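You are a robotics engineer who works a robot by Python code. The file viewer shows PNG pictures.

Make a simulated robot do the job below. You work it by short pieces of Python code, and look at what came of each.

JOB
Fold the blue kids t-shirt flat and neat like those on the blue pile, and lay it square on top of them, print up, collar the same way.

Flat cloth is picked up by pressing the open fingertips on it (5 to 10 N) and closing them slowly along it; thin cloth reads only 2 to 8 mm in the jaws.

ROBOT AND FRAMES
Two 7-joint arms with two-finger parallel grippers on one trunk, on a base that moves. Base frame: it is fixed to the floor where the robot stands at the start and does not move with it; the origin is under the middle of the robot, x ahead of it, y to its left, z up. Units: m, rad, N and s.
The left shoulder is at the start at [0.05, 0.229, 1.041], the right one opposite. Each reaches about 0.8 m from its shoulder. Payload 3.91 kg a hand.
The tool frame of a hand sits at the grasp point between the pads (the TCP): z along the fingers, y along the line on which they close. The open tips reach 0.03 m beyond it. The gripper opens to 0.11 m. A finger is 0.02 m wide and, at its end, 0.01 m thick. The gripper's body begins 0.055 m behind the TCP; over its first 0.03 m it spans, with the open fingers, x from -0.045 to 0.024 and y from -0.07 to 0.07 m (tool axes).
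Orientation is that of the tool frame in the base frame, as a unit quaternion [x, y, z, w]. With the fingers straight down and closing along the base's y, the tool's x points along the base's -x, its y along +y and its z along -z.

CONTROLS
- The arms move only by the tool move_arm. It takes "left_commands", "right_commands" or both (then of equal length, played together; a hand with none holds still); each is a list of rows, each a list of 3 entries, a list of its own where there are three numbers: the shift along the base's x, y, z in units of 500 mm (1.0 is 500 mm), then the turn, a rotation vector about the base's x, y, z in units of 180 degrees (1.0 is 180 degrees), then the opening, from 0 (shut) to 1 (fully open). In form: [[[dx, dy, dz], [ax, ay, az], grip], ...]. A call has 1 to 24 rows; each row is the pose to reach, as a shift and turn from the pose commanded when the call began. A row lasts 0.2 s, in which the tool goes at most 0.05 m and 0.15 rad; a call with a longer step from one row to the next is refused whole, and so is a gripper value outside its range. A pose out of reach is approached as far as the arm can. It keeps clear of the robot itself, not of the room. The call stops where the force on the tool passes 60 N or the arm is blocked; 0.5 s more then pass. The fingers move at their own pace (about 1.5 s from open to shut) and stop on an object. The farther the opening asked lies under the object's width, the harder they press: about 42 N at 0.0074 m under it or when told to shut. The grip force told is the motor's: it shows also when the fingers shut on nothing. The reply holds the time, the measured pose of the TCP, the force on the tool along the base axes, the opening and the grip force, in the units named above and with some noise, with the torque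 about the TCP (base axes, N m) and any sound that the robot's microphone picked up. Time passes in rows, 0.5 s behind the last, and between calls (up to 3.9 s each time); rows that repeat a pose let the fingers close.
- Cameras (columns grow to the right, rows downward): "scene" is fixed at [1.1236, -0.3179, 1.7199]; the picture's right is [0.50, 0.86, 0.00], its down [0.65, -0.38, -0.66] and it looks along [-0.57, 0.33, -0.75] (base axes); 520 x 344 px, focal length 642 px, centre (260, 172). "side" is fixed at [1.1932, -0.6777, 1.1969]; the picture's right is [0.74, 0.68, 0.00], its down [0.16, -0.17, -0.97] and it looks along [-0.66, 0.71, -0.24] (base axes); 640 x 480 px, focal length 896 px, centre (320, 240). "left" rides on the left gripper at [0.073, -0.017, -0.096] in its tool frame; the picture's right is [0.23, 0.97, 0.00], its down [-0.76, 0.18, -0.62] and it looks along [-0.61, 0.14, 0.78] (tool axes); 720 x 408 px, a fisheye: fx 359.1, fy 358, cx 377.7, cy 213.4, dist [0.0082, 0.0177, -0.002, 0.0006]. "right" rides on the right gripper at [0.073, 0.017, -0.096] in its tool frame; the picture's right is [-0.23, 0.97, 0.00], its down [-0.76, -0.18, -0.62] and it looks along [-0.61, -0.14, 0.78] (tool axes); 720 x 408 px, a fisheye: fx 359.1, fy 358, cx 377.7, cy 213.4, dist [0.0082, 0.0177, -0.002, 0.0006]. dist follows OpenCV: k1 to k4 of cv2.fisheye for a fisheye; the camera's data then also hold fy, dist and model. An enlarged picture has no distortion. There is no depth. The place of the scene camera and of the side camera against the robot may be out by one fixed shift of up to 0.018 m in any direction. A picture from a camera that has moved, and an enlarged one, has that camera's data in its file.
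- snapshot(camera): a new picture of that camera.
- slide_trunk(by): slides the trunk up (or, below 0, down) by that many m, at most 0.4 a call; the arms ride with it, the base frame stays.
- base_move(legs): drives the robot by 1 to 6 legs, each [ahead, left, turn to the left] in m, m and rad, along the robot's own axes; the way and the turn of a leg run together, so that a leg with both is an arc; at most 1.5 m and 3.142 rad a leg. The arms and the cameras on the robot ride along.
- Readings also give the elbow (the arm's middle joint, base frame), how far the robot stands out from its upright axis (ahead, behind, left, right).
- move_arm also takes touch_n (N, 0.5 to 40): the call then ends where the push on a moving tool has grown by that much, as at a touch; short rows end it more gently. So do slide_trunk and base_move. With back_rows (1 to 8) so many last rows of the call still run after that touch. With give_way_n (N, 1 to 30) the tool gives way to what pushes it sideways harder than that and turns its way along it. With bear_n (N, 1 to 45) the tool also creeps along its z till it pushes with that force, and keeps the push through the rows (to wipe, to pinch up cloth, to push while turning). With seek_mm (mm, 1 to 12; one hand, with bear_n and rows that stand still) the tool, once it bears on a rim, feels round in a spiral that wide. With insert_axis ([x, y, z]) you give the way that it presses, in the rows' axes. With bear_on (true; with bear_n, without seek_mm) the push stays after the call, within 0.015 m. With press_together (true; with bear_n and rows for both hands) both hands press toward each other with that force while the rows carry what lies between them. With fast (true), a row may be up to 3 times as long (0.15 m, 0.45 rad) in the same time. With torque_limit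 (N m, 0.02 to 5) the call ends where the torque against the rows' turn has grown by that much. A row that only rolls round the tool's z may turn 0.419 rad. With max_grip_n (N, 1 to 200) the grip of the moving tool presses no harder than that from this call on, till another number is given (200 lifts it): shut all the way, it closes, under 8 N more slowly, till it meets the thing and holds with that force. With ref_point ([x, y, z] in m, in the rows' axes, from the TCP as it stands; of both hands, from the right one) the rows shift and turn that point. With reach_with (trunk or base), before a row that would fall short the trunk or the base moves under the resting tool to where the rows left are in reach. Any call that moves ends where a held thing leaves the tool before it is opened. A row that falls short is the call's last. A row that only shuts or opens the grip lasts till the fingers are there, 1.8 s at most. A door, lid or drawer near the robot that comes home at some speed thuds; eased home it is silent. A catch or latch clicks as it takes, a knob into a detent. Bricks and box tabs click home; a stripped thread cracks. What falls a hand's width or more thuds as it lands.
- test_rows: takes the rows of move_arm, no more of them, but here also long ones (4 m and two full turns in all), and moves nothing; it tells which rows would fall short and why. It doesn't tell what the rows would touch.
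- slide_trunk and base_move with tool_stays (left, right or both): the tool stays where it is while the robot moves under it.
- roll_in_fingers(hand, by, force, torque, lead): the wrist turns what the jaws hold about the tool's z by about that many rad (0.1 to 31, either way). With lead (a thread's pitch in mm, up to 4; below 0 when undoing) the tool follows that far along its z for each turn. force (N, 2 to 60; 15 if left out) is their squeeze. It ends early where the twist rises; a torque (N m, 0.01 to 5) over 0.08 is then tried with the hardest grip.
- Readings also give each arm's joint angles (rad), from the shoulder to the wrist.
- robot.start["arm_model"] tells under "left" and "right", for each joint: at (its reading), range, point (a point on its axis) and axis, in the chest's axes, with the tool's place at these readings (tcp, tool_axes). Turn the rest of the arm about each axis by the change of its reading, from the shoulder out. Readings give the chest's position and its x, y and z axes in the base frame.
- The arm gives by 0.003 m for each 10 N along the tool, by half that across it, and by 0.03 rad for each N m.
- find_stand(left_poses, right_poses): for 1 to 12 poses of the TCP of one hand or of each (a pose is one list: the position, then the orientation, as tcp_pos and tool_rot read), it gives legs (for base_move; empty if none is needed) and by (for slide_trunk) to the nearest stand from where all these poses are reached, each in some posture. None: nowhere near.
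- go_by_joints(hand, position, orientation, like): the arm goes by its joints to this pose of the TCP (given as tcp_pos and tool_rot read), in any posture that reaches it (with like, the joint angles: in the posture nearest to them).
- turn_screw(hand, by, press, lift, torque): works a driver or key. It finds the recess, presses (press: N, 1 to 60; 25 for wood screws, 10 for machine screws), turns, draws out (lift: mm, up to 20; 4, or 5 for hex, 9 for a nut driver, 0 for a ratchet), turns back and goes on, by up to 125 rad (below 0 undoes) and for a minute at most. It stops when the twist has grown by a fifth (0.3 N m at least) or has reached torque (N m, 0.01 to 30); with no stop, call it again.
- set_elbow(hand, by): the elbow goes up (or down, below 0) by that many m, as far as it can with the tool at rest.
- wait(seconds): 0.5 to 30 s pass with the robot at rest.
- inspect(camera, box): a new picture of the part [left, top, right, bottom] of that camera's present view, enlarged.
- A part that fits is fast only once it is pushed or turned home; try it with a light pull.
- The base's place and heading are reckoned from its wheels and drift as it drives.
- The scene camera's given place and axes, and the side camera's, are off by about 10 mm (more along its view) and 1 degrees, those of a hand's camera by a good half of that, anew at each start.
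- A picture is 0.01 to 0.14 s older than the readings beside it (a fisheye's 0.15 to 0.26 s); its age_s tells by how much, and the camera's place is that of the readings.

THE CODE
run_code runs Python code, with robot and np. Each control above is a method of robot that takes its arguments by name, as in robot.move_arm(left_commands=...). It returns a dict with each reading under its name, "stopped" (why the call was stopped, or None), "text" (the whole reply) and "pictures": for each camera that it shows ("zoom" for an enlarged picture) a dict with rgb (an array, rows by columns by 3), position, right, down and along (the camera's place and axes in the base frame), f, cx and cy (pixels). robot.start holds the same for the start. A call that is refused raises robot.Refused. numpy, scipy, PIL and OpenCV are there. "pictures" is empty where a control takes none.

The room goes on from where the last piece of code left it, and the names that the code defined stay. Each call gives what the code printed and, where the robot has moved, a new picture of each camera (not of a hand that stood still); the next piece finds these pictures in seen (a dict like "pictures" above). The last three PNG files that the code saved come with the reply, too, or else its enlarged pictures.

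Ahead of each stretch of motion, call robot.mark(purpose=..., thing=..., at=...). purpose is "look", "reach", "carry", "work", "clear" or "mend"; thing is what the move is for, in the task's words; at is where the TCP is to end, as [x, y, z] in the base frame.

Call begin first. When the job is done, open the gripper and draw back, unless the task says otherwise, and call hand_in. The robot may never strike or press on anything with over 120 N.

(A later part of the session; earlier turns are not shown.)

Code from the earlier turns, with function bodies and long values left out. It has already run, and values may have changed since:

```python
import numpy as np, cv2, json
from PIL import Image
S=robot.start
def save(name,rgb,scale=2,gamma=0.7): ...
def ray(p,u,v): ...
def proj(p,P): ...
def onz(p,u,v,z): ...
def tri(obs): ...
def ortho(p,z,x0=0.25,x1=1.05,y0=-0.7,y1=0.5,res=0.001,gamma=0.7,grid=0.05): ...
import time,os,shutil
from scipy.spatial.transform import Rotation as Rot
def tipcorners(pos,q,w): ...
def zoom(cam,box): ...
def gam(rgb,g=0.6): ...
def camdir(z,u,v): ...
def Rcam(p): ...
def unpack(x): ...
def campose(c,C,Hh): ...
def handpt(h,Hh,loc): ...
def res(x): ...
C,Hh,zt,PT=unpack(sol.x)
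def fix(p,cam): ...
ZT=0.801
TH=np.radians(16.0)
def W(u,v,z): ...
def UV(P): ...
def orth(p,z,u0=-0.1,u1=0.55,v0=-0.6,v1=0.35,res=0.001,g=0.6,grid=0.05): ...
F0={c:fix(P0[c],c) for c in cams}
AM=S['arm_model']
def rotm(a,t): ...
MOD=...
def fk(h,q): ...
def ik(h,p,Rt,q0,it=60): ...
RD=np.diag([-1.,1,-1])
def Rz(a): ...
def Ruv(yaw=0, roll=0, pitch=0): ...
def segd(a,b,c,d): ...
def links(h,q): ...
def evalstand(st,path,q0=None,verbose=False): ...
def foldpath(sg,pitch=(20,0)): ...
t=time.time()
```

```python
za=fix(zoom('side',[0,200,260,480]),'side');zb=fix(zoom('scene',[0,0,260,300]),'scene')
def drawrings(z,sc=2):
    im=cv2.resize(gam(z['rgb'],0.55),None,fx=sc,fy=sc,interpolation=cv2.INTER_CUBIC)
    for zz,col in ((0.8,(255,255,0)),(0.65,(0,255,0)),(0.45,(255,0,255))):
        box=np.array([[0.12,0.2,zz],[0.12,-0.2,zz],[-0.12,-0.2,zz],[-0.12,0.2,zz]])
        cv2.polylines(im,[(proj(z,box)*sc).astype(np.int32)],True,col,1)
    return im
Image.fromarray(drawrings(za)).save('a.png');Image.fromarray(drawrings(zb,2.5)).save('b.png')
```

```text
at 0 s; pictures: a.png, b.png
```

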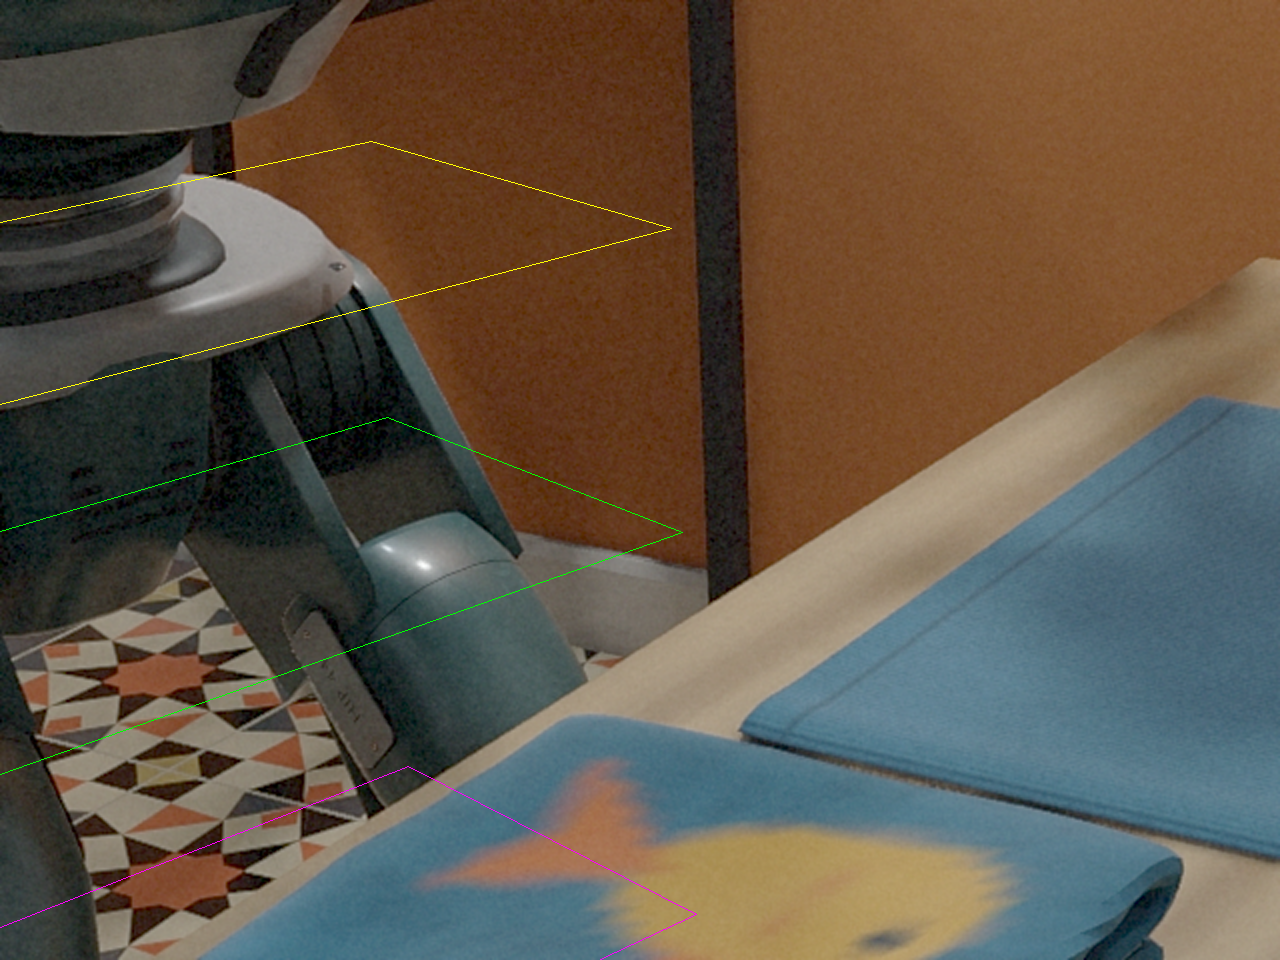

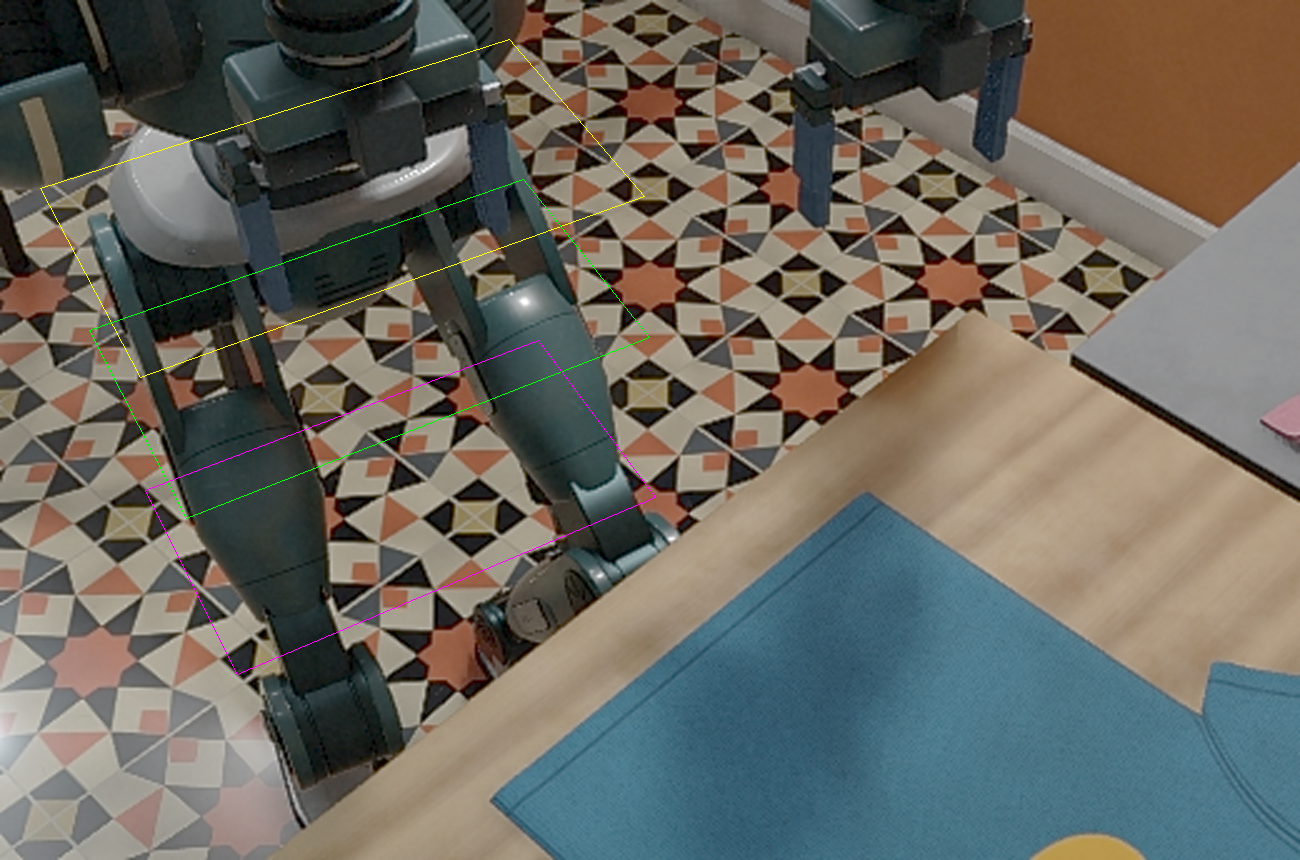

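```python
z1=fix(zoom('right',[120,90,340,280]),'right');save('z1.png',z1['rgb'],1.8,0.5)
z2=fix(zoom('right',[500,0,720,60]),'right');save('z2.png',z2['rgb'],1.5,0.5)
z3=fix(zoom('left',[0,0,260,100]),'left');save('z3.png',z3['rgb'],1.5,0.5)
print(UV(onz(F0['right'],127,259,0.8)),UV(PT['TC']))
```

```text
[-0.0579 -0.6974  0.8   ] [-0.0624  0.3558  0.8009]
at 0 s; pictures: z1.png, z2.png, z3.png
```

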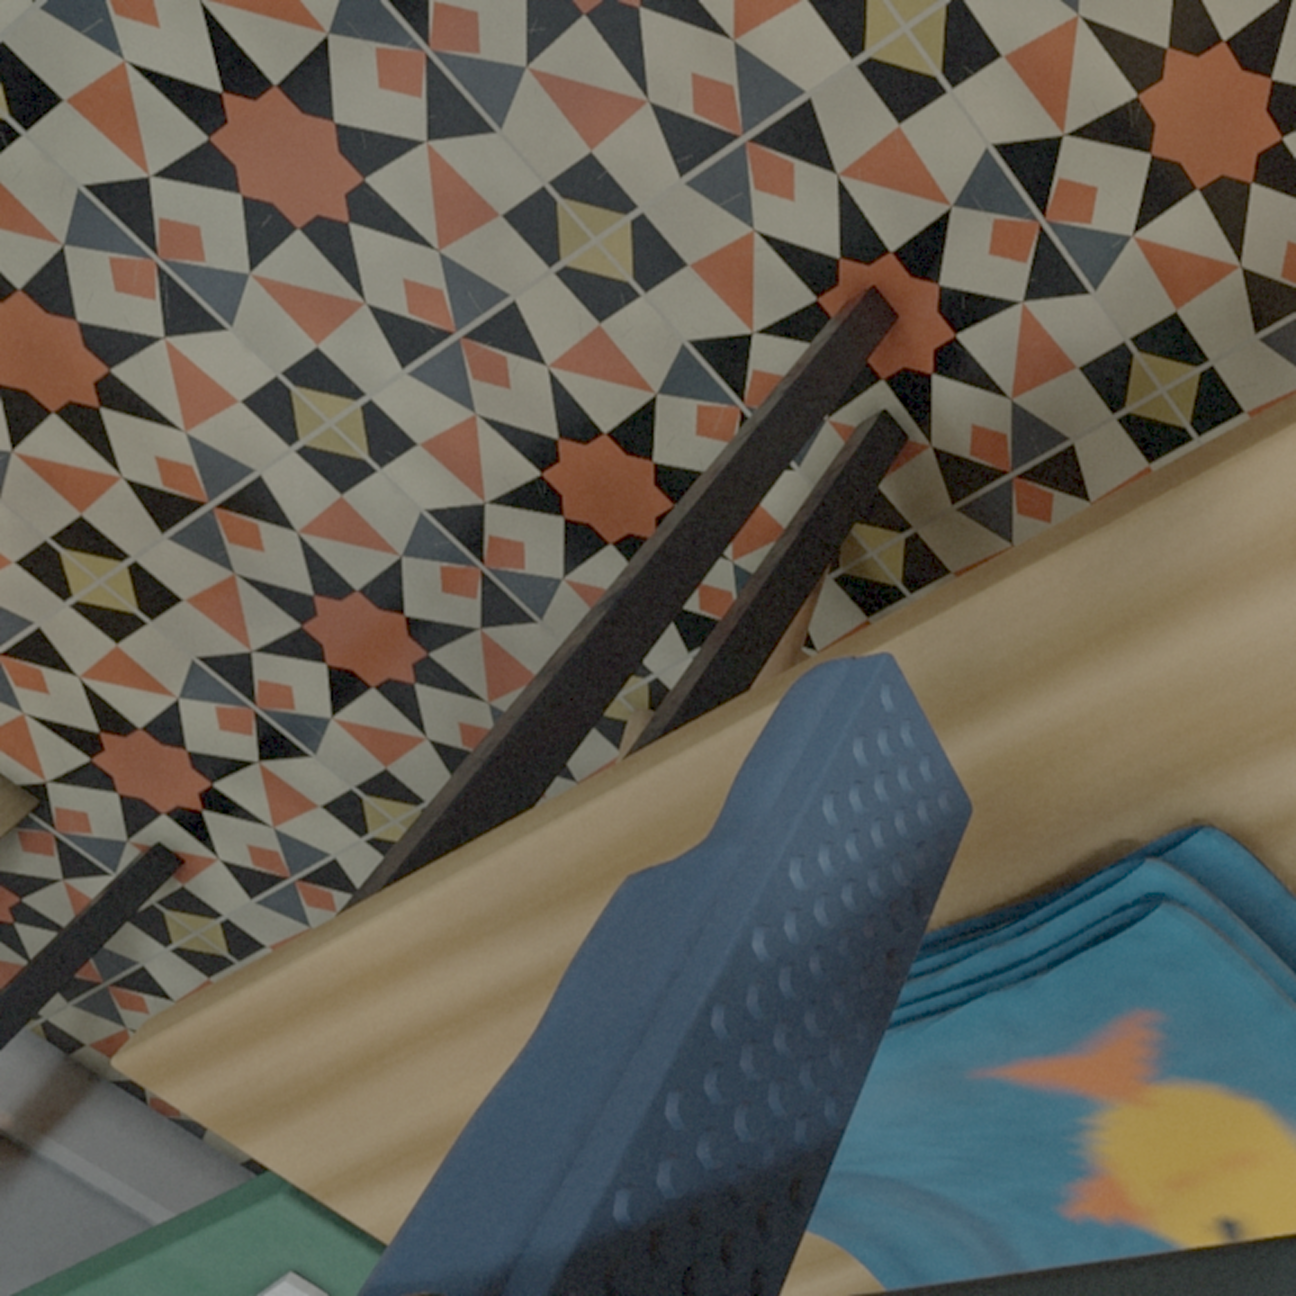

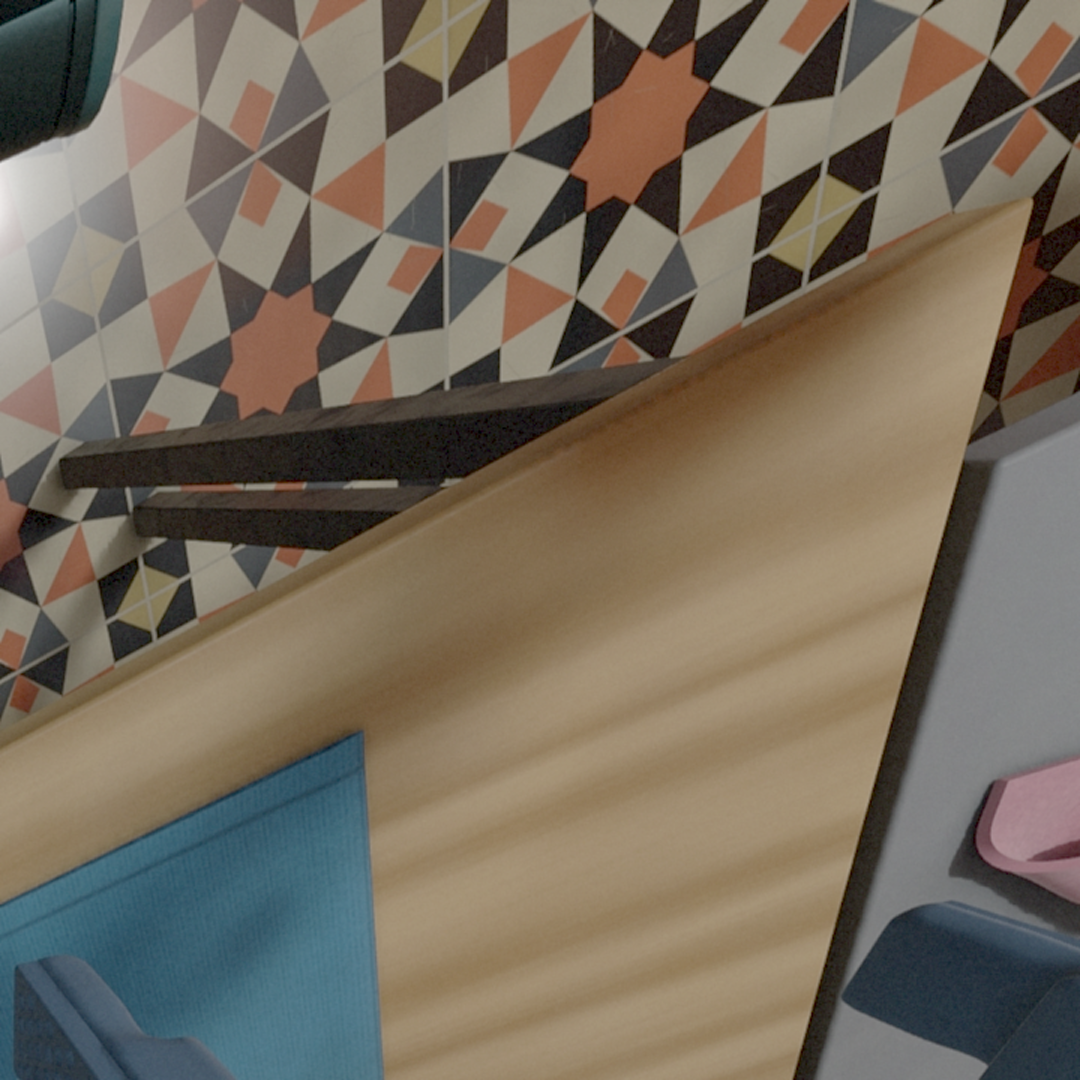

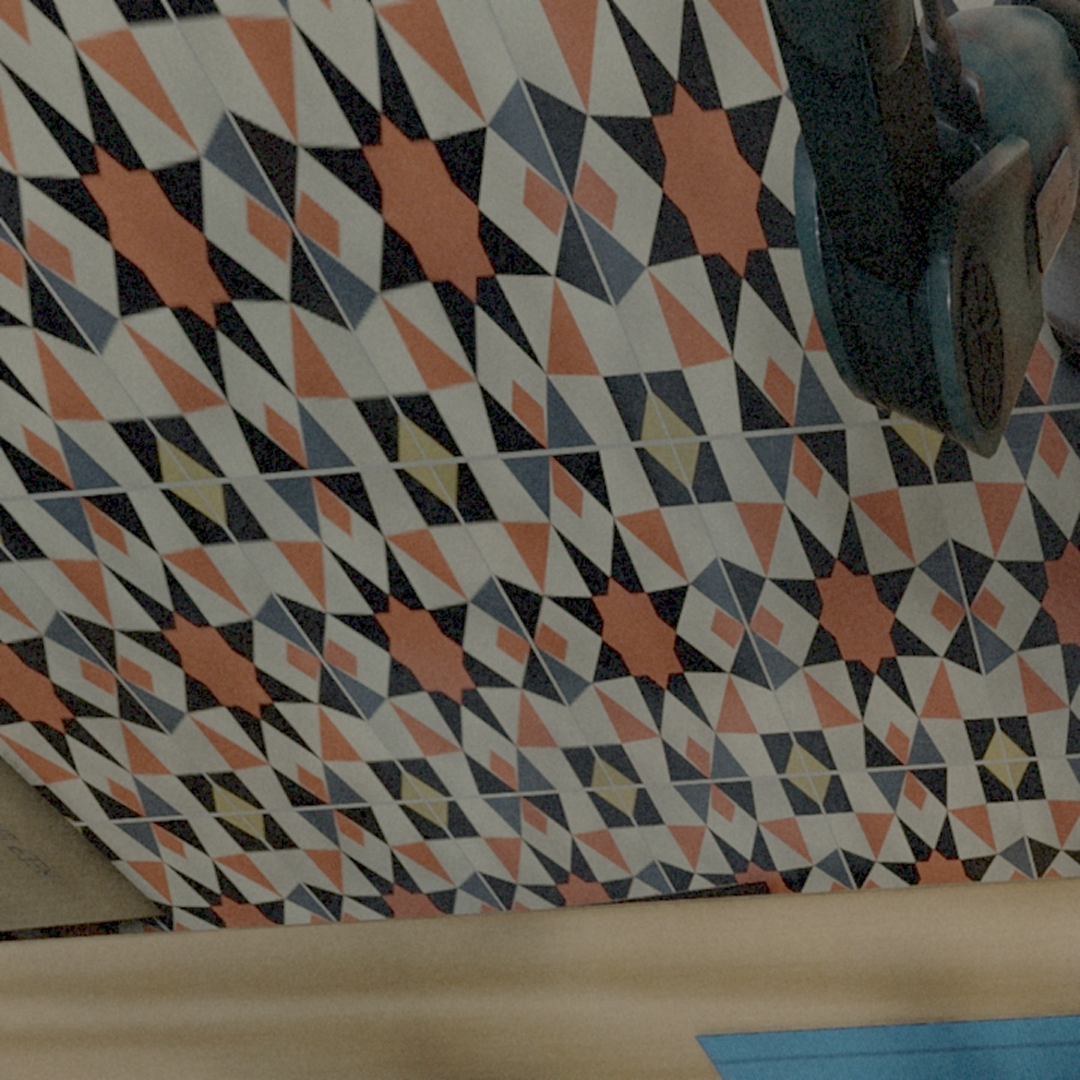

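```python
print('left leg',UV(onz(z2,61/1.5,459/1.5,0)),UV(onz(z2,66/1.5,487/1.5,0)),'gray',UV(onz(z2,135/1.5,505/1.5,0)))
print('right leg',UV(onz(z1,876/1.8,287/1.8,0)),UV(onz(z1,897/1.8,315/1.8,0)),'green',UV(onz(z1,885/1.8,410/1.8,0)))
for zz in (0.3,0.4,0.5): print(zz,'R knee',onz(z3,985/1.5,455/1.5,zz),onz(z3,860/1.5,395/1.5,zz),'L knee',onz(z2,80/1.5,130/1.5,zz),'scene',onz(zb,335/2.5,775/2.5,zz),onz(zb,660/2.5,540/2.5,zz))
```

```text
left leg [-0.0354  0.3199  0.    ] [-0.0095  0.3192  0.    ] gray [0.0419 0.3812 0.    ]
right leg [-0.0268 -0.6644  0.    ] [-0.0024 -0.665   0.    ] green [ 0.0529 -0.7256  0.    ]
0.3 R knee [ 0.1987 -0.1313  0.3   ] [ 0.1905 -0.2323  0.3   ] L knee [0.1992 0.2235 0.3   ] scene [ 0.1509 -0.1499  0.3   ] [0.054 0.237 0.3  ]
0.4 R knee [ 0.2191 -0.0957  0.4   ] [ 0.2118 -0.1851  0.4   ] L knee [0.2131 0.1899 0.4   ] scene [ 0.2195 -0.1613  0.4   ] [0.1295 0.1981 0.4   ]
0.5 R knee [ 0.2394 -0.0602  0.5   ] [ 0.2331 -0.1379  0.5   ] L knee [0.2271 0.1564 0.5   ] scene [ 0.2881 -0.1727  0.5   ] [0.2049 0.1593 0.5   ]
at 0 s; pictures: none, as the robot has not moved
```

```python
def foldpathB(sg,pitch=(20,0),drag=0.04):
    out=[]
    pts=((0,0,0),(-0.06,0.10,10),(-0.17,0.19,25),(-0.06,0.07,35),(drag,0.01,38)) if sg>0 else ((0,0,0),(-0.06,0.10,10),(-0.14,0.15,25),(-0.06,0.07,35),(drag-0.01,0.01,38))
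    for s,h,roll in pts:
        v=sg*(0.09+s)
        out.append({'right':((0.402,v,ZT+h),Ruv(0,sg*roll,pitch[0])),'left':((0.015,v,ZT+h),Ruv(0,sg*roll,pitch[1]))})
    return out
for pitch in ((0,0),(15,0)):
 for sg in (1,-1):
  R_=[]
  for hd in (25,35,45):
    for v in (-0.05,0,0.05,0.1,0.15):
      for zc in (1.04,1.09):
        vv=v if sg>0 else v-0.33
        w=evalstand((-0.27,vv,hd,zc),foldpathB(sg,pitch))[0]
        if w[0]<0.01: R_.append((pitch,sg,hd,round(vv,2),zc,w))
  for r in R_: print(r)
```

```text
((15, 0), 1, 35, 0, 1.04, array([0.002, 0.131, 0.096, 0.144, 0.277]))
((15, 0), 1, 35, 0, 1.09, array([0.008, 0.065, 0.03 , 0.15 , 0.277]))
((15, 0), 1, 45, -0.05, 1.04, array([0.   , 0.34 , 0.037, 0.155, 0.282]))
((15, 0), 1, 45, -0.05, 1.09, array([0.003, 0.065, 0.031, 0.156, 0.282]))
((15, 0), -1, 25, -0.23, 1.04, array([0.002, 0.131, 0.075, 0.196, 0.279]))
((15, 0), -1, 25, -0.23, 1.09, array([0.   , 0.37 , 0.068, 0.207, 0.282]))
((15, 0), -1, 35, -0.28, 1.04, array([0.   , 0.419, 0.076, 0.211, 0.279]))
((15, 0), -1, 35, -0.28, 1.09, array([0.   , 0.542, 0.069, 0.224, 0.282]))
((15, 0), -1, 45, -0.33, 1.04, array([0.   , 0.531, 0.074, 0.222, 0.285]))
((15, 0), -1, 45, -0.33, 1.09, array([0.   , 0.628, 0.069, 0.237, 0.288]))
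at 0 s; pictures: none, as the robot has not moved
```

```python
def foldpathB(sg,pitch=(12,0),drag=0.035,rl=25):
    out=[]
    pts=((0,0,0),(-0.06,0.10,12),(-0.17,0.19,rl),(-0.06,0.07,rl),(drag,0.01,rl))
    for s,h,roll in pts:
        v=sg*(0.09+s)
        out.append({'right':((0.402,v,ZT+h),Ruv(0,sg*roll,pitch[0])),'left':((0.015,v,ZT+h),Ruv(0,sg*roll,pitch[1]))})
    return out
for pitch in ((0,0),(10,0)):
  for hd in (35,42,50,58):
    for v in (-0.12,-0.09,-0.06,-0.03,0,0.03,0.06):
      for zc in (1.04,):
        w=evalstand((-0.265,v,hd,zc),foldpathB(1,pitch))[0]
        if w[0]<0.01: print(pitch,hd,v,zc,w)
evalstand((-0.265,-0.02,42,1.04),foldpathB(1,(10,0)),verbose=True)
print(robot.find_stand(left_poses=[list(W(0.015,0.09,0.84))+list(Rot.from_matrix(Rz(16)@RD).as_quat())],right_poses=[list(W(0.40,0.09,0.84))+list(Rot.from_matrix(Rz(16)@RD).as_quat())])['text'])
```

```text
(0, 0) 35 0.03 1.04 [0.001 0.421 0.03  0.11  0.266]
(0, 0) 42 -0.03 1.04 [0.005 0.131 0.03  0.138 0.275]
(0, 0) 42 0 1.04 [0.007 0.597 0.03  0.115 0.265]
(10, 0) 35 -0.03 1.04 [0.    0.153 0.108 0.162 0.28 ]
(10, 0) 35 0 1.04 [0.    0.636 0.096 0.14  0.274]
(10, 0) 35 0.03 1.04 [0.    0.839 0.064 0.118 0.266]
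(10, 0) 42 -0.06 1.04 [0.    0.454 0.057 0.168 0.281]
(10, 0) 42 -0.03 1.04 [0.    0.74  0.037 0.145 0.275]
(10, 0) 42 0 1.04 [0.002 0.924 0.03  0.122 0.265]
(10, 0) 50 -0.12 1.04 [0.002 0.137 0.03  0.194 0.291]
(10, 0) 50 -0.09 1.04 [0.005 0.628 0.03  0.169 0.284]
[ 1.77 -0.1  -1.78  1.81  1.71 -1.31  1.15] [ 1.7   0.86 -1.85  1.34 -1.61  1.35 -1.92] 0.254 0.299
[ 1.81 -0.11 -1.5   1.77  1.9  -1.37  1.14] [ 1.9   0.89 -1.86  1.35 -1.61  1.71 -2.01] 0.224 0.288
[ 1.91 -0.3  -1.32  1.59  2.06 -1.3   1.21] [ 2.22  0.99 -2.06  1.4  -1.64  1.98 -2.21] 0.137 0.272
[ 1.61  0.02 -1.5   1.84  1.83 -1.24  1.06] [ 1.86  0.74 -1.99  1.24 -1.63  1.77 -2.02] 0.245 0.294
[ 1.44  0.26 -1.53  1.85  1.74 -1.28  0.82] [ 1.65  0.4  -1.92  0.81 -1.65  1.7  -2.07] 0.299 0.335
legs: [[0.225, 0.0, 0.0], [0.0, 0.0, 1.047]]
by: 0.0
at 0 s; pictures: scene, side
```

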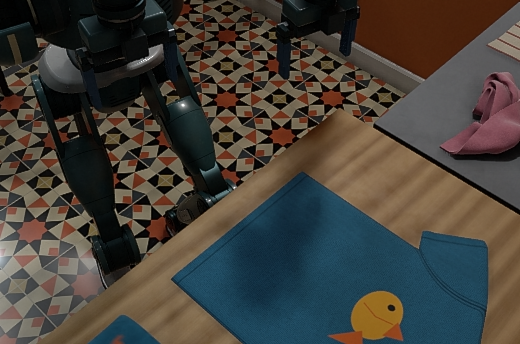

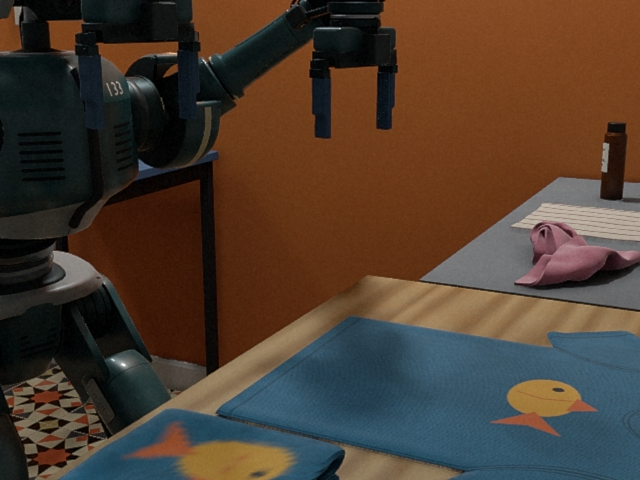

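```python
def leg_to(cur,u,v,hd):
    T=W(u,v,0)[:2]-np.array(cur[:2]);th=TH+np.radians(hd)-cur[2]
    c,s=np.cos(cur[2]),np.sin(cur[2]);D=np.array([c*T[0]+s*T[1],-s*T[0]+c*T[1]])
    if abs(th)>1e-4:
        M=np.array([[np.sin(th),-(1-np.cos(th))],[1-np.cos(th),np.sin(th)]])/th;D=np.linalg.solve(M,D)
    return [float(D[0]),float(D[1]),float(th)]
leg=leg_to(S['robot x, y, heading'],-0.265,-0.025,38);print(leg,W(-0.265,-0.025,0))
robot.mark(purpose='reach',thing='blue kids t-shirt, left fold line',at=W(0.015,0.09,0.835).tolist())
r=robot.base_move(legs=[leg]);print(r['text']);LAST=r
```

```text
[0.20870904099266938, -0.19864163636754034, 0.9404777960769379] [ 0.2627 -0.0754  0.    ]
clock: 2.9
left_tcp_pos: [0.3764, 0.4002, 1.0723]
left_tool_rot: [-0.443, 0.896, 0.004, -0.003]
left_wrist_force: [0.1, 0.0, 0.1]
left_ft_torque: [-0.01, 0.02, 0.0]
left_gripper_width: 0.11
left_grasp_force: 0.1
left_joint angles: [2.347, 0.667, -1.96, 1.581, 2.155, -1.703, 0.833]
left_elbow: [0.084, 0.3569, 1.2139]
right_tcp_pos: [0.5837, 0.1841, 1.1063]
right_tool_rot: [-0.446, 0.895, -0.002, 0.003]
right_wrist_force: [0.1, 0.2, 0.0]
right_ft_torque: [-0.02, 0.02, 0.0]
right_gripper_width: 0.11
right_grasp_force: 0.1
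right_joint angles: [2.381, 0.463, -1.819, 1.592, -0.86, 1.703, -2.063]
right_elbow: [0.6929, -0.0909, 1.244]
trunk travel left (down, up): [-0.261, 0.242]
robot x, y, heading: [0.2623, -0.079, 0.918]
stands out: [0.5, 0.3, 0.48, 0.42]
chest position: [0.2623, -0.078, 1.0405]
chest axes: [[0.6075, 0.7943, 0.0002], [-0.7943, 0.6075, -0.0002], [-0.0002, 0.0, 1.0]]
at 3 s; pictures: scene, right, left, side
```

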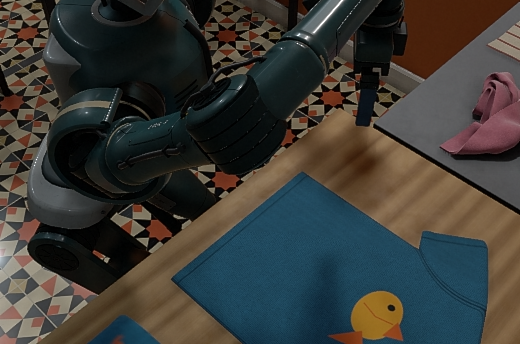

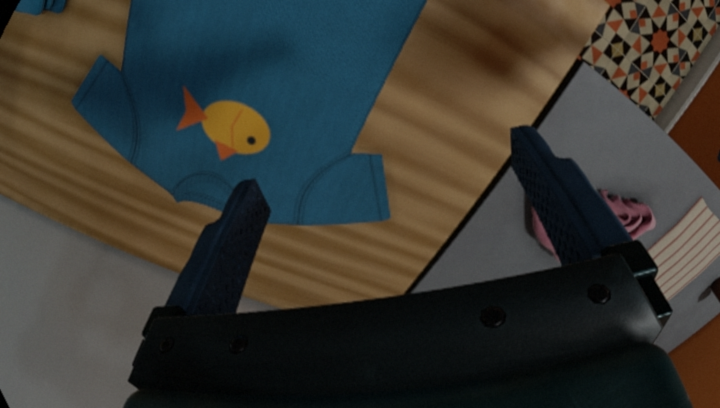

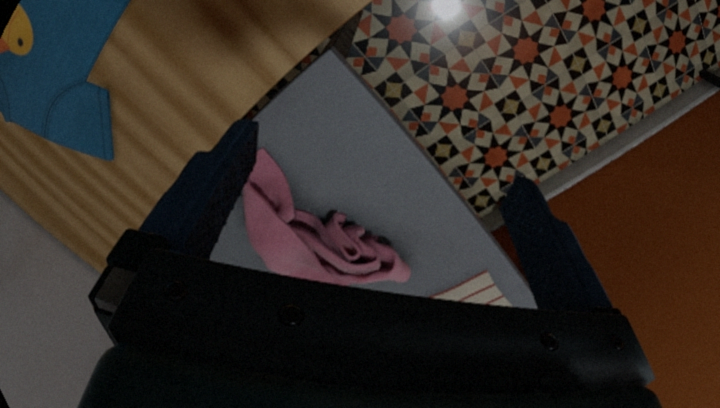

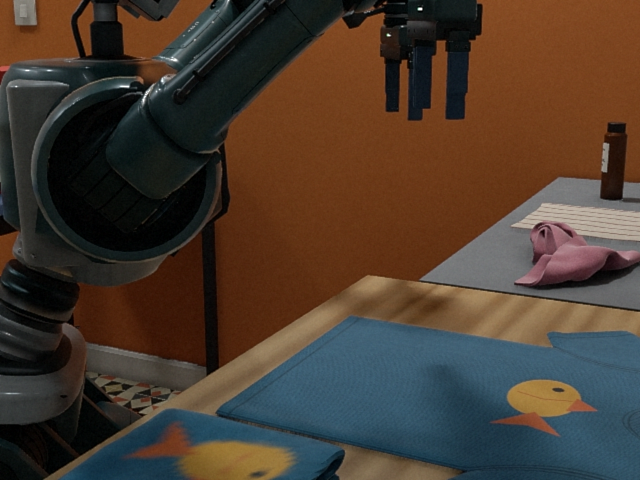

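```python
F1={c:fix(seen[c],c) for c in seen}
OUT=np.array([(0,0.165),(0.26,0.165),(0.245,0.205),(0.335,0.26),(0.405,0.145),(0.44,0.05),(0.44,-0.05),(0.405,-0.145),(0.335,-0.26),(0.245,-0.205),(0.26,-0.165),(0,-0.165)])
def orthx(p,z=0.805,u0=-0.1,u1=0.55,v0=-0.35,v1=0.35,res=0.001,outl=True,g=0.5):
    im=orth(p,z,u0,u1,v0,v1,res,g)
    if outl:
        for a,b in OUT: cv2.circle(im,(int((v1-b)/res),int((u1-a)/res)),3,(255,0,0),-1)
    return im
Image.fromarray(np.hstack([orthx(F1['right']),orthx(F1['left'])])).save('o1.png')
print(UV(onz(F1['right'],251,140.5,0.8057)),UV(PT['EYE']),UV(onz(F1['right'],182.5,86,0.8057)),UV(PT['TT']),UV(onz(F1['right'],382,154,0.8057)),UV(onz(F1['left'],109,88,0.8057)),UV(PT['SL']))
```

```text
[0.2926 0.0306 0.8057] [0.2945 0.041  0.8057] [ 0.2494 -0.0762  0.8057] [ 0.2512 -0.0671  0.8058] [0.2452 0.1937 0.8057] [0.2395 0.1977 0.8057] [0.2449 0.2037 0.8058]
at 3 s; pictures: o1.png
```

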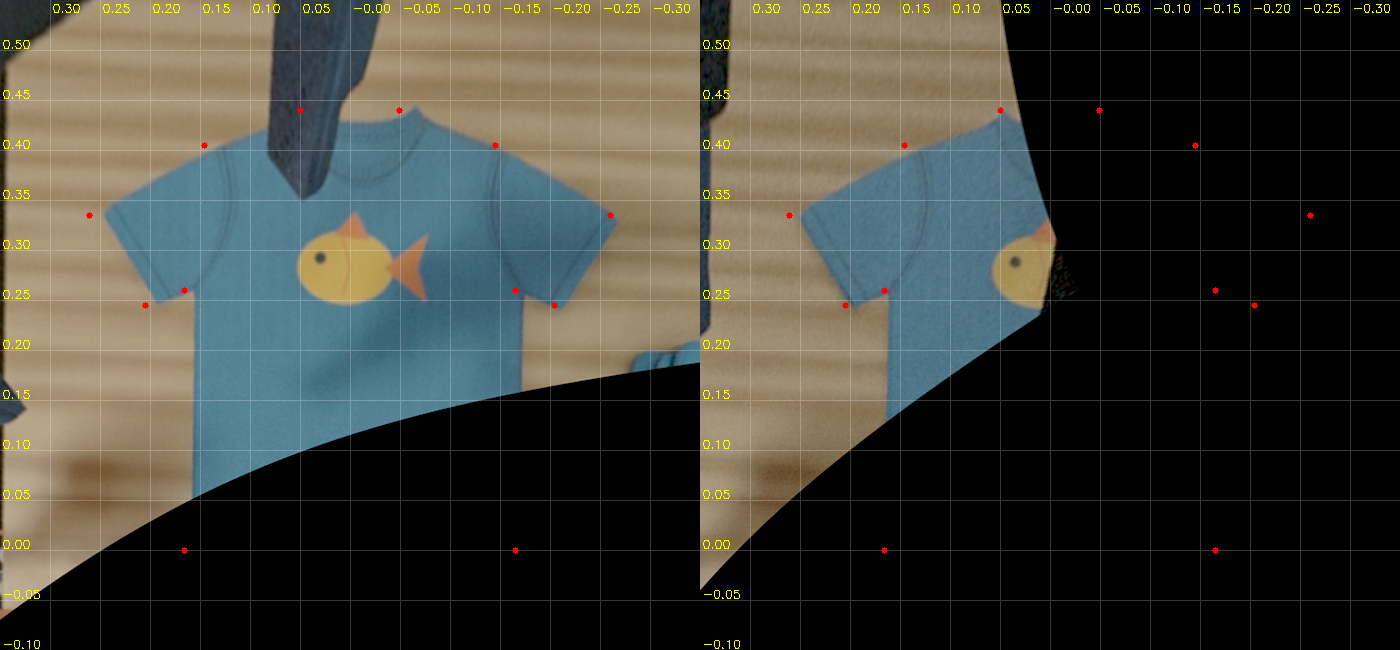

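```python
from scipy.interpolate import PchipInterpolator
RB=Rz(16.0)
def cur(h):
    R=Rot.from_quat(LAST[h+'_tool_rot']).as_matrix();return np.array(LAST[h+'_tcp_pos']),R
def tipuv(h):
    p,R=cur(h);return UV(p+0.03*R[:,2])
def topose(k):
    u,v,hh,yaw,roll,pitch=k[:6];R=RB@Ruv(yaw,roll,pitch);return W(u,v,ZT+hh)-0.03*R[:,2],R
def curkey(h,yaw_hint=0):
    p,R=cur(h);M=RB.T@R@RD;a=Rot.from_matrix(M).as_euler('XYZ',degrees=True);t=tipuv(h)
    yaw=a[2]+360*np.round((yaw_hint-a[2])/360)
    return [t[0],t[1],t[2]-ZT,yaw,-a[0],-a[1]]
def mkrows(h,keys,n,g0=None,ease=True,ts=None):
    # keys: [u,v,height of tips,yaw,roll,pitch,grip width]
    k0=curkey(h,keys[0][3])+[keys[0][6] if g0 is None else g0]
    K=np.array([k0]+[list(k) for k in keys],float)
    if ts is None:
        d=np.maximum(np.linalg.norm(np.diff(K[:,:3],axis=0),axis=1),np.radians(np.linalg.norm(np.diff(K[:,3:6],axis=0),axis=1))*0.2)+1e-4
        tt=np.r_[0,np.cumsum(d)]/d.sum()
    else: tt=np.r_[0,ts]
    f=PchipInterpolator(tt,K,axis=0);s=np.arange(1,n+1)/n
    if ease: s=0.4*s+0.6*(3*s**2-2*s**3)
    p0,R0=cur(h);rows=[]
    for k in f(s):
        p,R=topose(k);rows.append([((p-p0)/0.5).tolist(),(Rot.from_matrix(R@R0.T).as_rotvec()/np.pi).tolist(),float(np.clip(k[6]/0.11,0,1))])
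    return rows
def show(r):
    print('stopped',r['stopped'],'clock',r['clock'])
    for h in ('left','right'):
        print(h,np.round(curkey(h),4),'F',r[h+'_wrist_force'],'w',r[h+'_gripper_width'],'g',r[h+'_grasp_force'],'q',r[h+'_joint angles'])
    print('chest',r['chest position'],r['robot x, y, heading'])
    ex=[l for l in r['text'].split('\n') if not l.startswith(('left_','right_','clock','trunk travel','robot x','stands','chest'))]
    if ex: print(ex)
def go(L=None,R=None,**kw):
    global LAST
    a={}
    if L is not None:a['left_commands']=L
    if R is not None:a['right_commands']=R
    r=robot.move_arm(**a,**kw);LAST=r;show(r);return r
def test(L=None,R=None):
    a={}
    if L is not None:a['left_commands']=L
    if R is not None:a['right_commands']=R
    t=robot.test_rows(**a)['text'];print(t);return t
L=mkrows('left',[[0.015,0.085,0.045,0,0,0,0.046]],13,g0=0.11)
R=mkrows('right',[[0.398,0.080,0.045,0,0,8,0.046]],13,g0=0.11)
t=test(L,R)
```

```text
every row is in reach
at 3 s; pictures: scene, side
```

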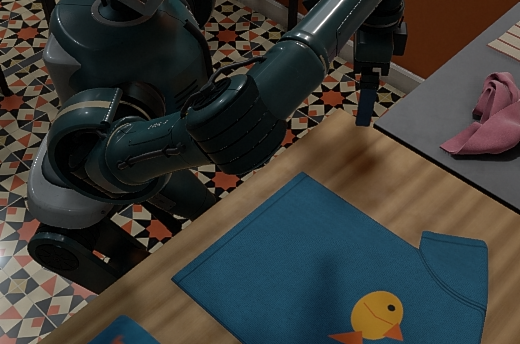

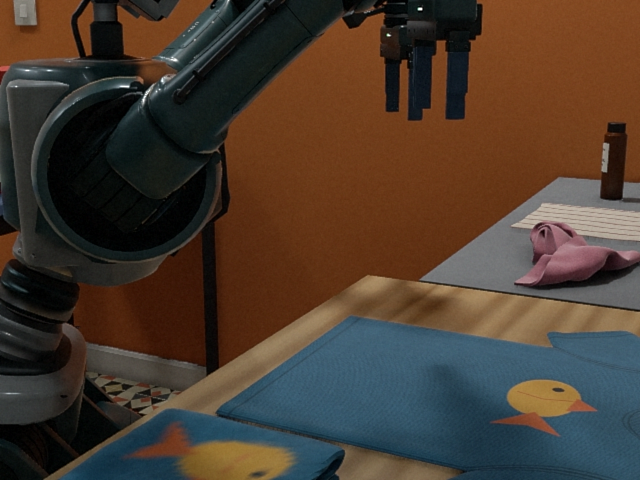

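```python
def keyrows(h,keys):
    p0,R0=cur(h);rows=[]
    for k in keys:
        p,R=topose(k);rows.append([((p-p0)/0.5).tolist(),(Rot.from_matrix(R@R0.T).as_rotvec()/np.pi).tolist(),0.0])
    return rows
kl=[[0.015,0.085,0.045,0,0,0],[0.015,0.085,0,0,0,0],[0.015,0.025,0.1,0,18,0],[0.015,-0.08,0.185,0,35,0],[0.015,0.02,0.07,0,35,0],[0.015,0.12,0.01,0,35,0]]
kr=[[0.398,0.08,0.045,0,0,8],[0.398,0.08,0,0,0,8],[0.398,0.02,0.1,0,8,8],[0.398,-0.085,0.185,0,15,8],[0.398,0.015,0.07,0,22,8],[0.398,0.115,0.01,0,22,8]]
t=test(keyrows('left',kl),keyrows('right',kr))
if 'every row is in reach' in t:
    robot.mark(purpose='reach',thing='blue kids t-shirt, hem and shoulder on the left fold line',at=W(0.015,0.085,0.835).tolist())
    r=go(L,R)
```

```text
every row is in reach
stopped None clock 6.0
left [ 0.0154  0.0845  0.045  -0.1288 -0.227   0.0322] F [0.0, 0.0, 0.1] w 0.0458 g 0.0 q [2.058, -0.04, -1.868, 1.881, 1.976, -1.155, 1.121]
right [ 0.3986  0.0799  0.0449 -0.0882 -0.1259  8.1248] F [0.0, -0.1, 0.2] w 0.0458 g 0.1 q [1.925, 0.635, -2.149, 1.199, -1.297, 1.286, -2.033]
chest [0.2626, -0.0779, 1.0406] [0.2626, -0.079, 0.918]
["left joints allow a turn about the tool's z of: [4.189, -2.443]", "right joints allow a turn about the tool's z of: [5.061, -0.873]"]
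at 6 s; pictures: scene, right, left, side
```

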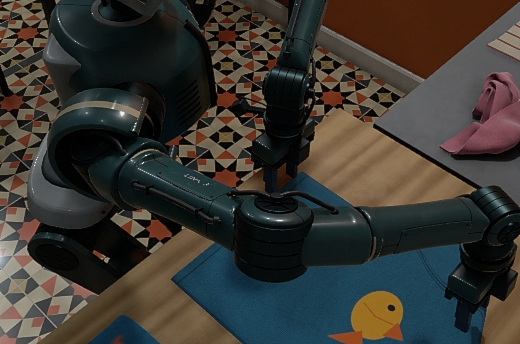

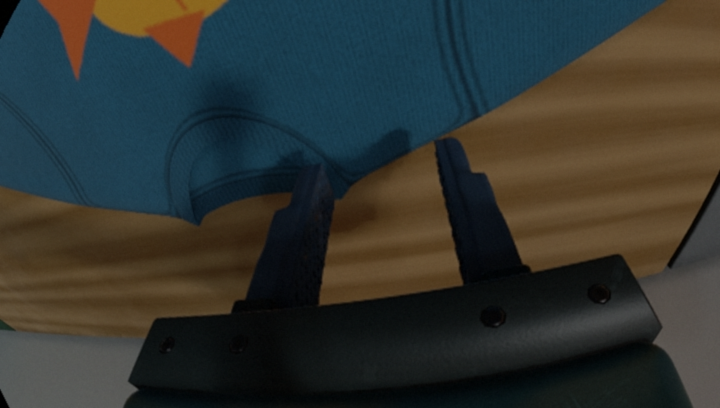

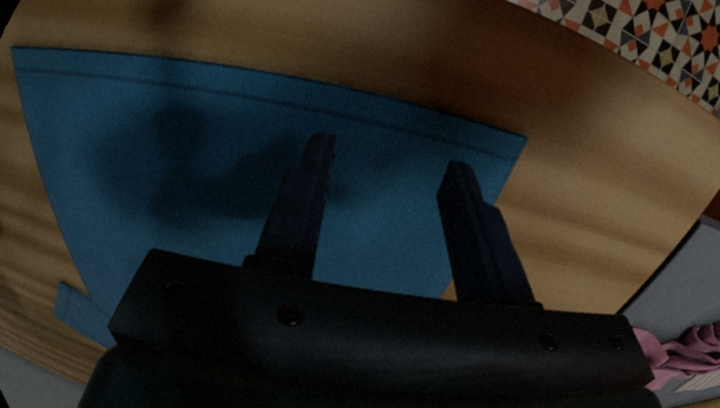

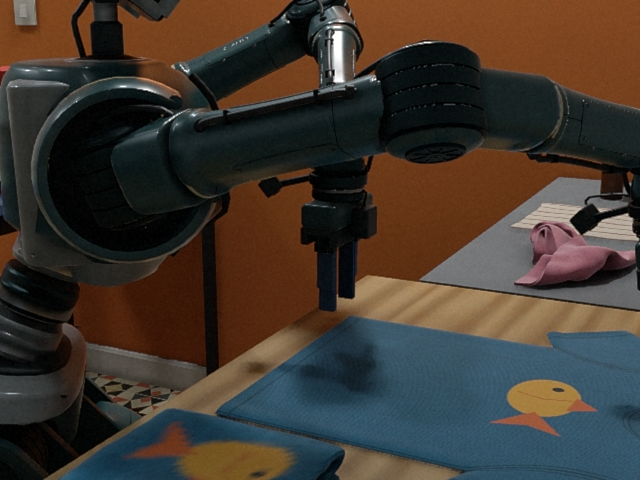

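```python
F2={c:fix(seen[c],c) for c in seen}
def foot(im,u,v,w,u1,v1,res,along='v'):
    for s in (-1,1):
        if along=='v': a=[(u-0.01,v+s*w/2),(u+0.01,v+s*(w/2+0.01))]
        else: a=[(u+s*w/2,v-0.01),(u+s*(w/2+0.01),v+0.01)]
        cv2.rectangle(im,*[(int((v1-b)/res),int((u1-c)/res)) for c,b in a],(255,0,0),1)
a=orth(F2['right'],0.805,0.27,0.5,-0.25,0.3,0.0004,0.5);foot(a,0.398,0.08,0.046,0.5,0.3,0.0004)
b=orth(F2['left'],0.805,-0.08,0.15,-0.25,0.3,0.0004,0.5);foot(b,0.015,0.085,0.046,0.15,0.3,0.0004)
Image.fromarray(np.vstack([a,b])).save('o1.png')
```

```text
at 6 s; pictures: o1.png
```

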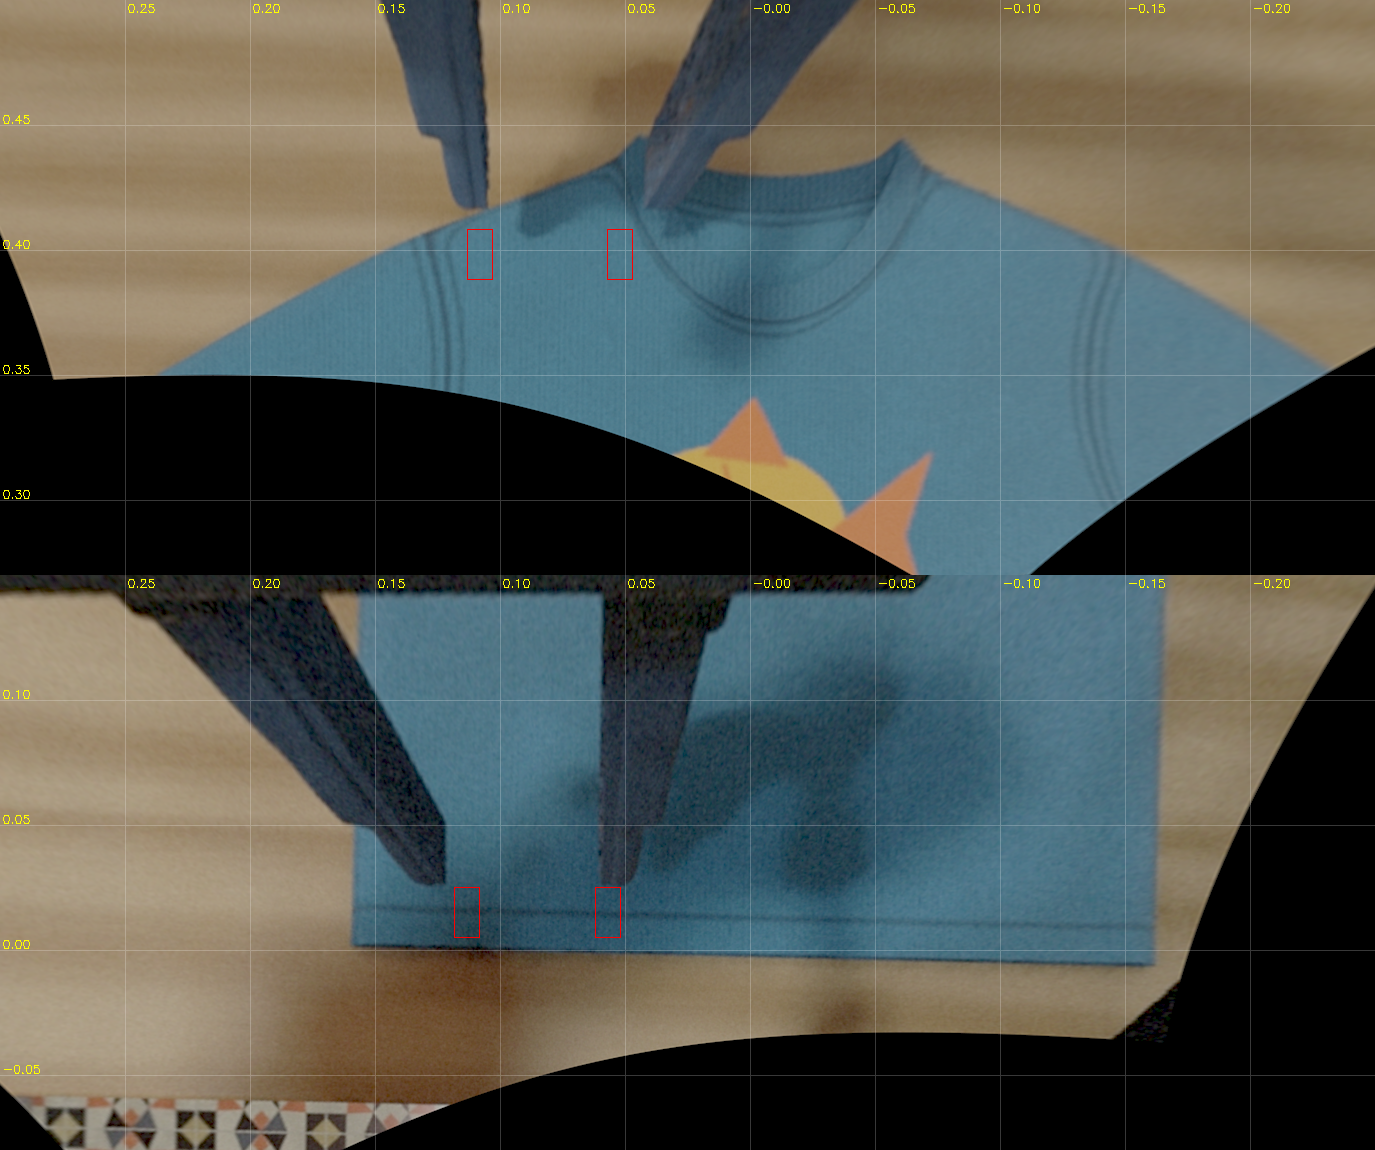

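```python
robot.mark(purpose='reach',thing='blue kids t-shirt, pinch hem and shoulder',at=W(0.015,0.088,0.833).tolist())
L=mkrows('left',[[0.015,0.088,0.012,0,0,0,0.046]],3);R=mkrows('right',[[0.400,0.082,0.014,0,0,8,0.046]],3)
r=go(L,R)
def pinchrows(w0,nhold=6,step=0.004):
    ws=[w0]*nhold+list(np.arange(w0-step,0.0125,-step))+[0.0,0.0]
    return [[[0,0,0],[0,0,0],float(w/0.11)] for w in ws]
PR=pinchrows(0.046);print(len(PR))
r=go(PR,PR,bear_n=8)
```

```text
stopped None clock 7.2
left [ 0.0148  0.0883  0.0122 -0.0149  0.1951 -0.2589] F [0.2, 0.0, 0.4] w 0.0458 g 0.0 q [2.012, -0.056, -1.939, 1.888, 1.922, -1.087, 1.133]
right [ 0.3999  0.0825  0.0138  0.0251 -0.118   8.2367] F [0.2, 0.4, 0.1] w 0.0458 g 0.1 q [1.881, 0.616, -2.185, 1.189, -1.293, 1.216, -2.028]
chest [0.2628, -0.0779, 1.0407] [0.2626, -0.0789, 0.918]
["left joints allow a turn about the tool's z of: [4.189, -2.269]", "right joints allow a turn about the tool's z of: [5.061, -0.873]"]
16
stopped None clock 15.7
left [ 0.015   0.0885  0.0026 -0.0153  0.0975 -0.1295] F [0.5, 1.9, 8.8] w 0.0042 g 7.2 q [1.993, -0.066, -1.955, 1.885, 1.894, -1.075, 1.147]
right [ 0.4015  0.0833  0.0041  0.0298 -0.1981  7.6708] F [-1.3, -1.2, 8.5] w 0.004 g 41.7 q [1.85, 0.609, -2.176, 1.159, -1.292, 1.208, -2.046]
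chest [0.2619, -0.0783, 1.0407] [0.2626, -0.0789, 0.918]
["left joints allow a turn about the tool's z of: [4.189, -2.269]", "right joints allow a turn about the tool's z of: [5.061, -0.873]"]
at 16 s; pictures: scene, right, left, side
```

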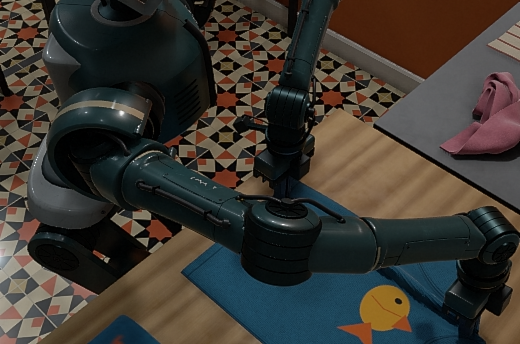

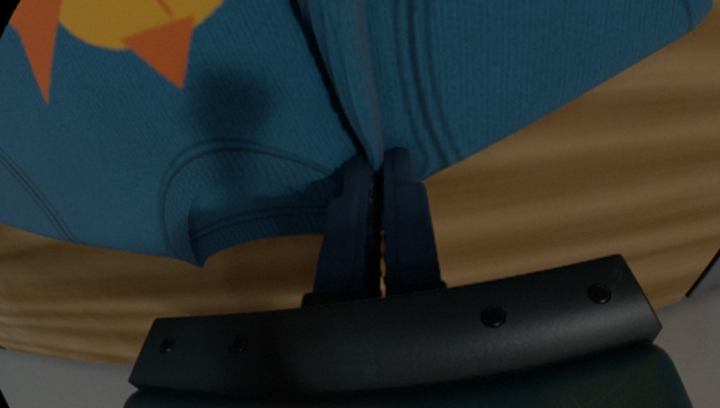

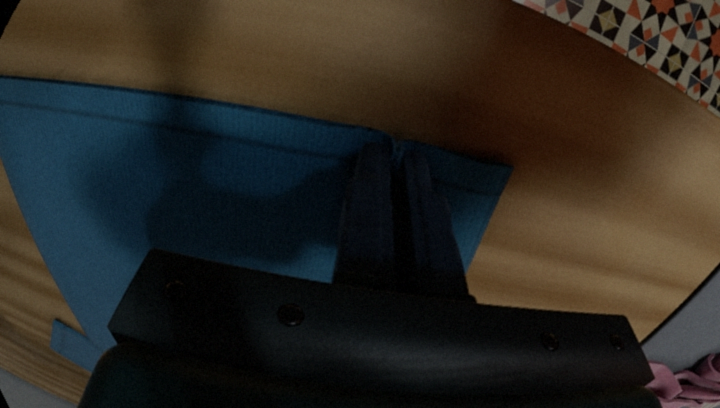

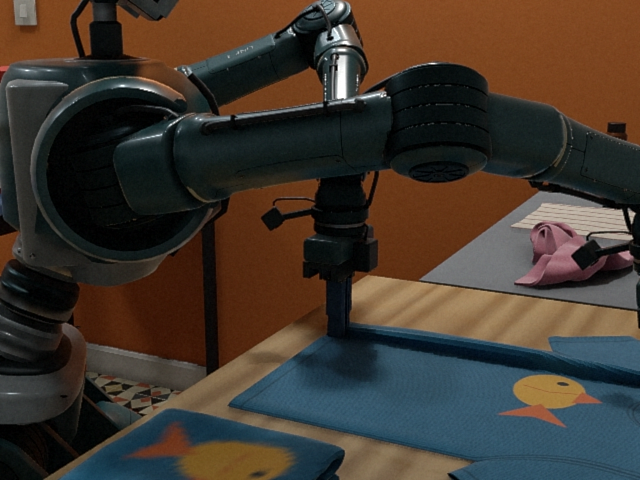

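```python
z1=zoom('left',[350,100,450,200]);save('z1.png',z1['rgb'],1.2,0.35)
z2=zoom('side',[280,270,640,420]);save('z2.png',z2['rgb'],2,0.6)
```

```text
at 16 s; pictures: z1.png, z2.png
```

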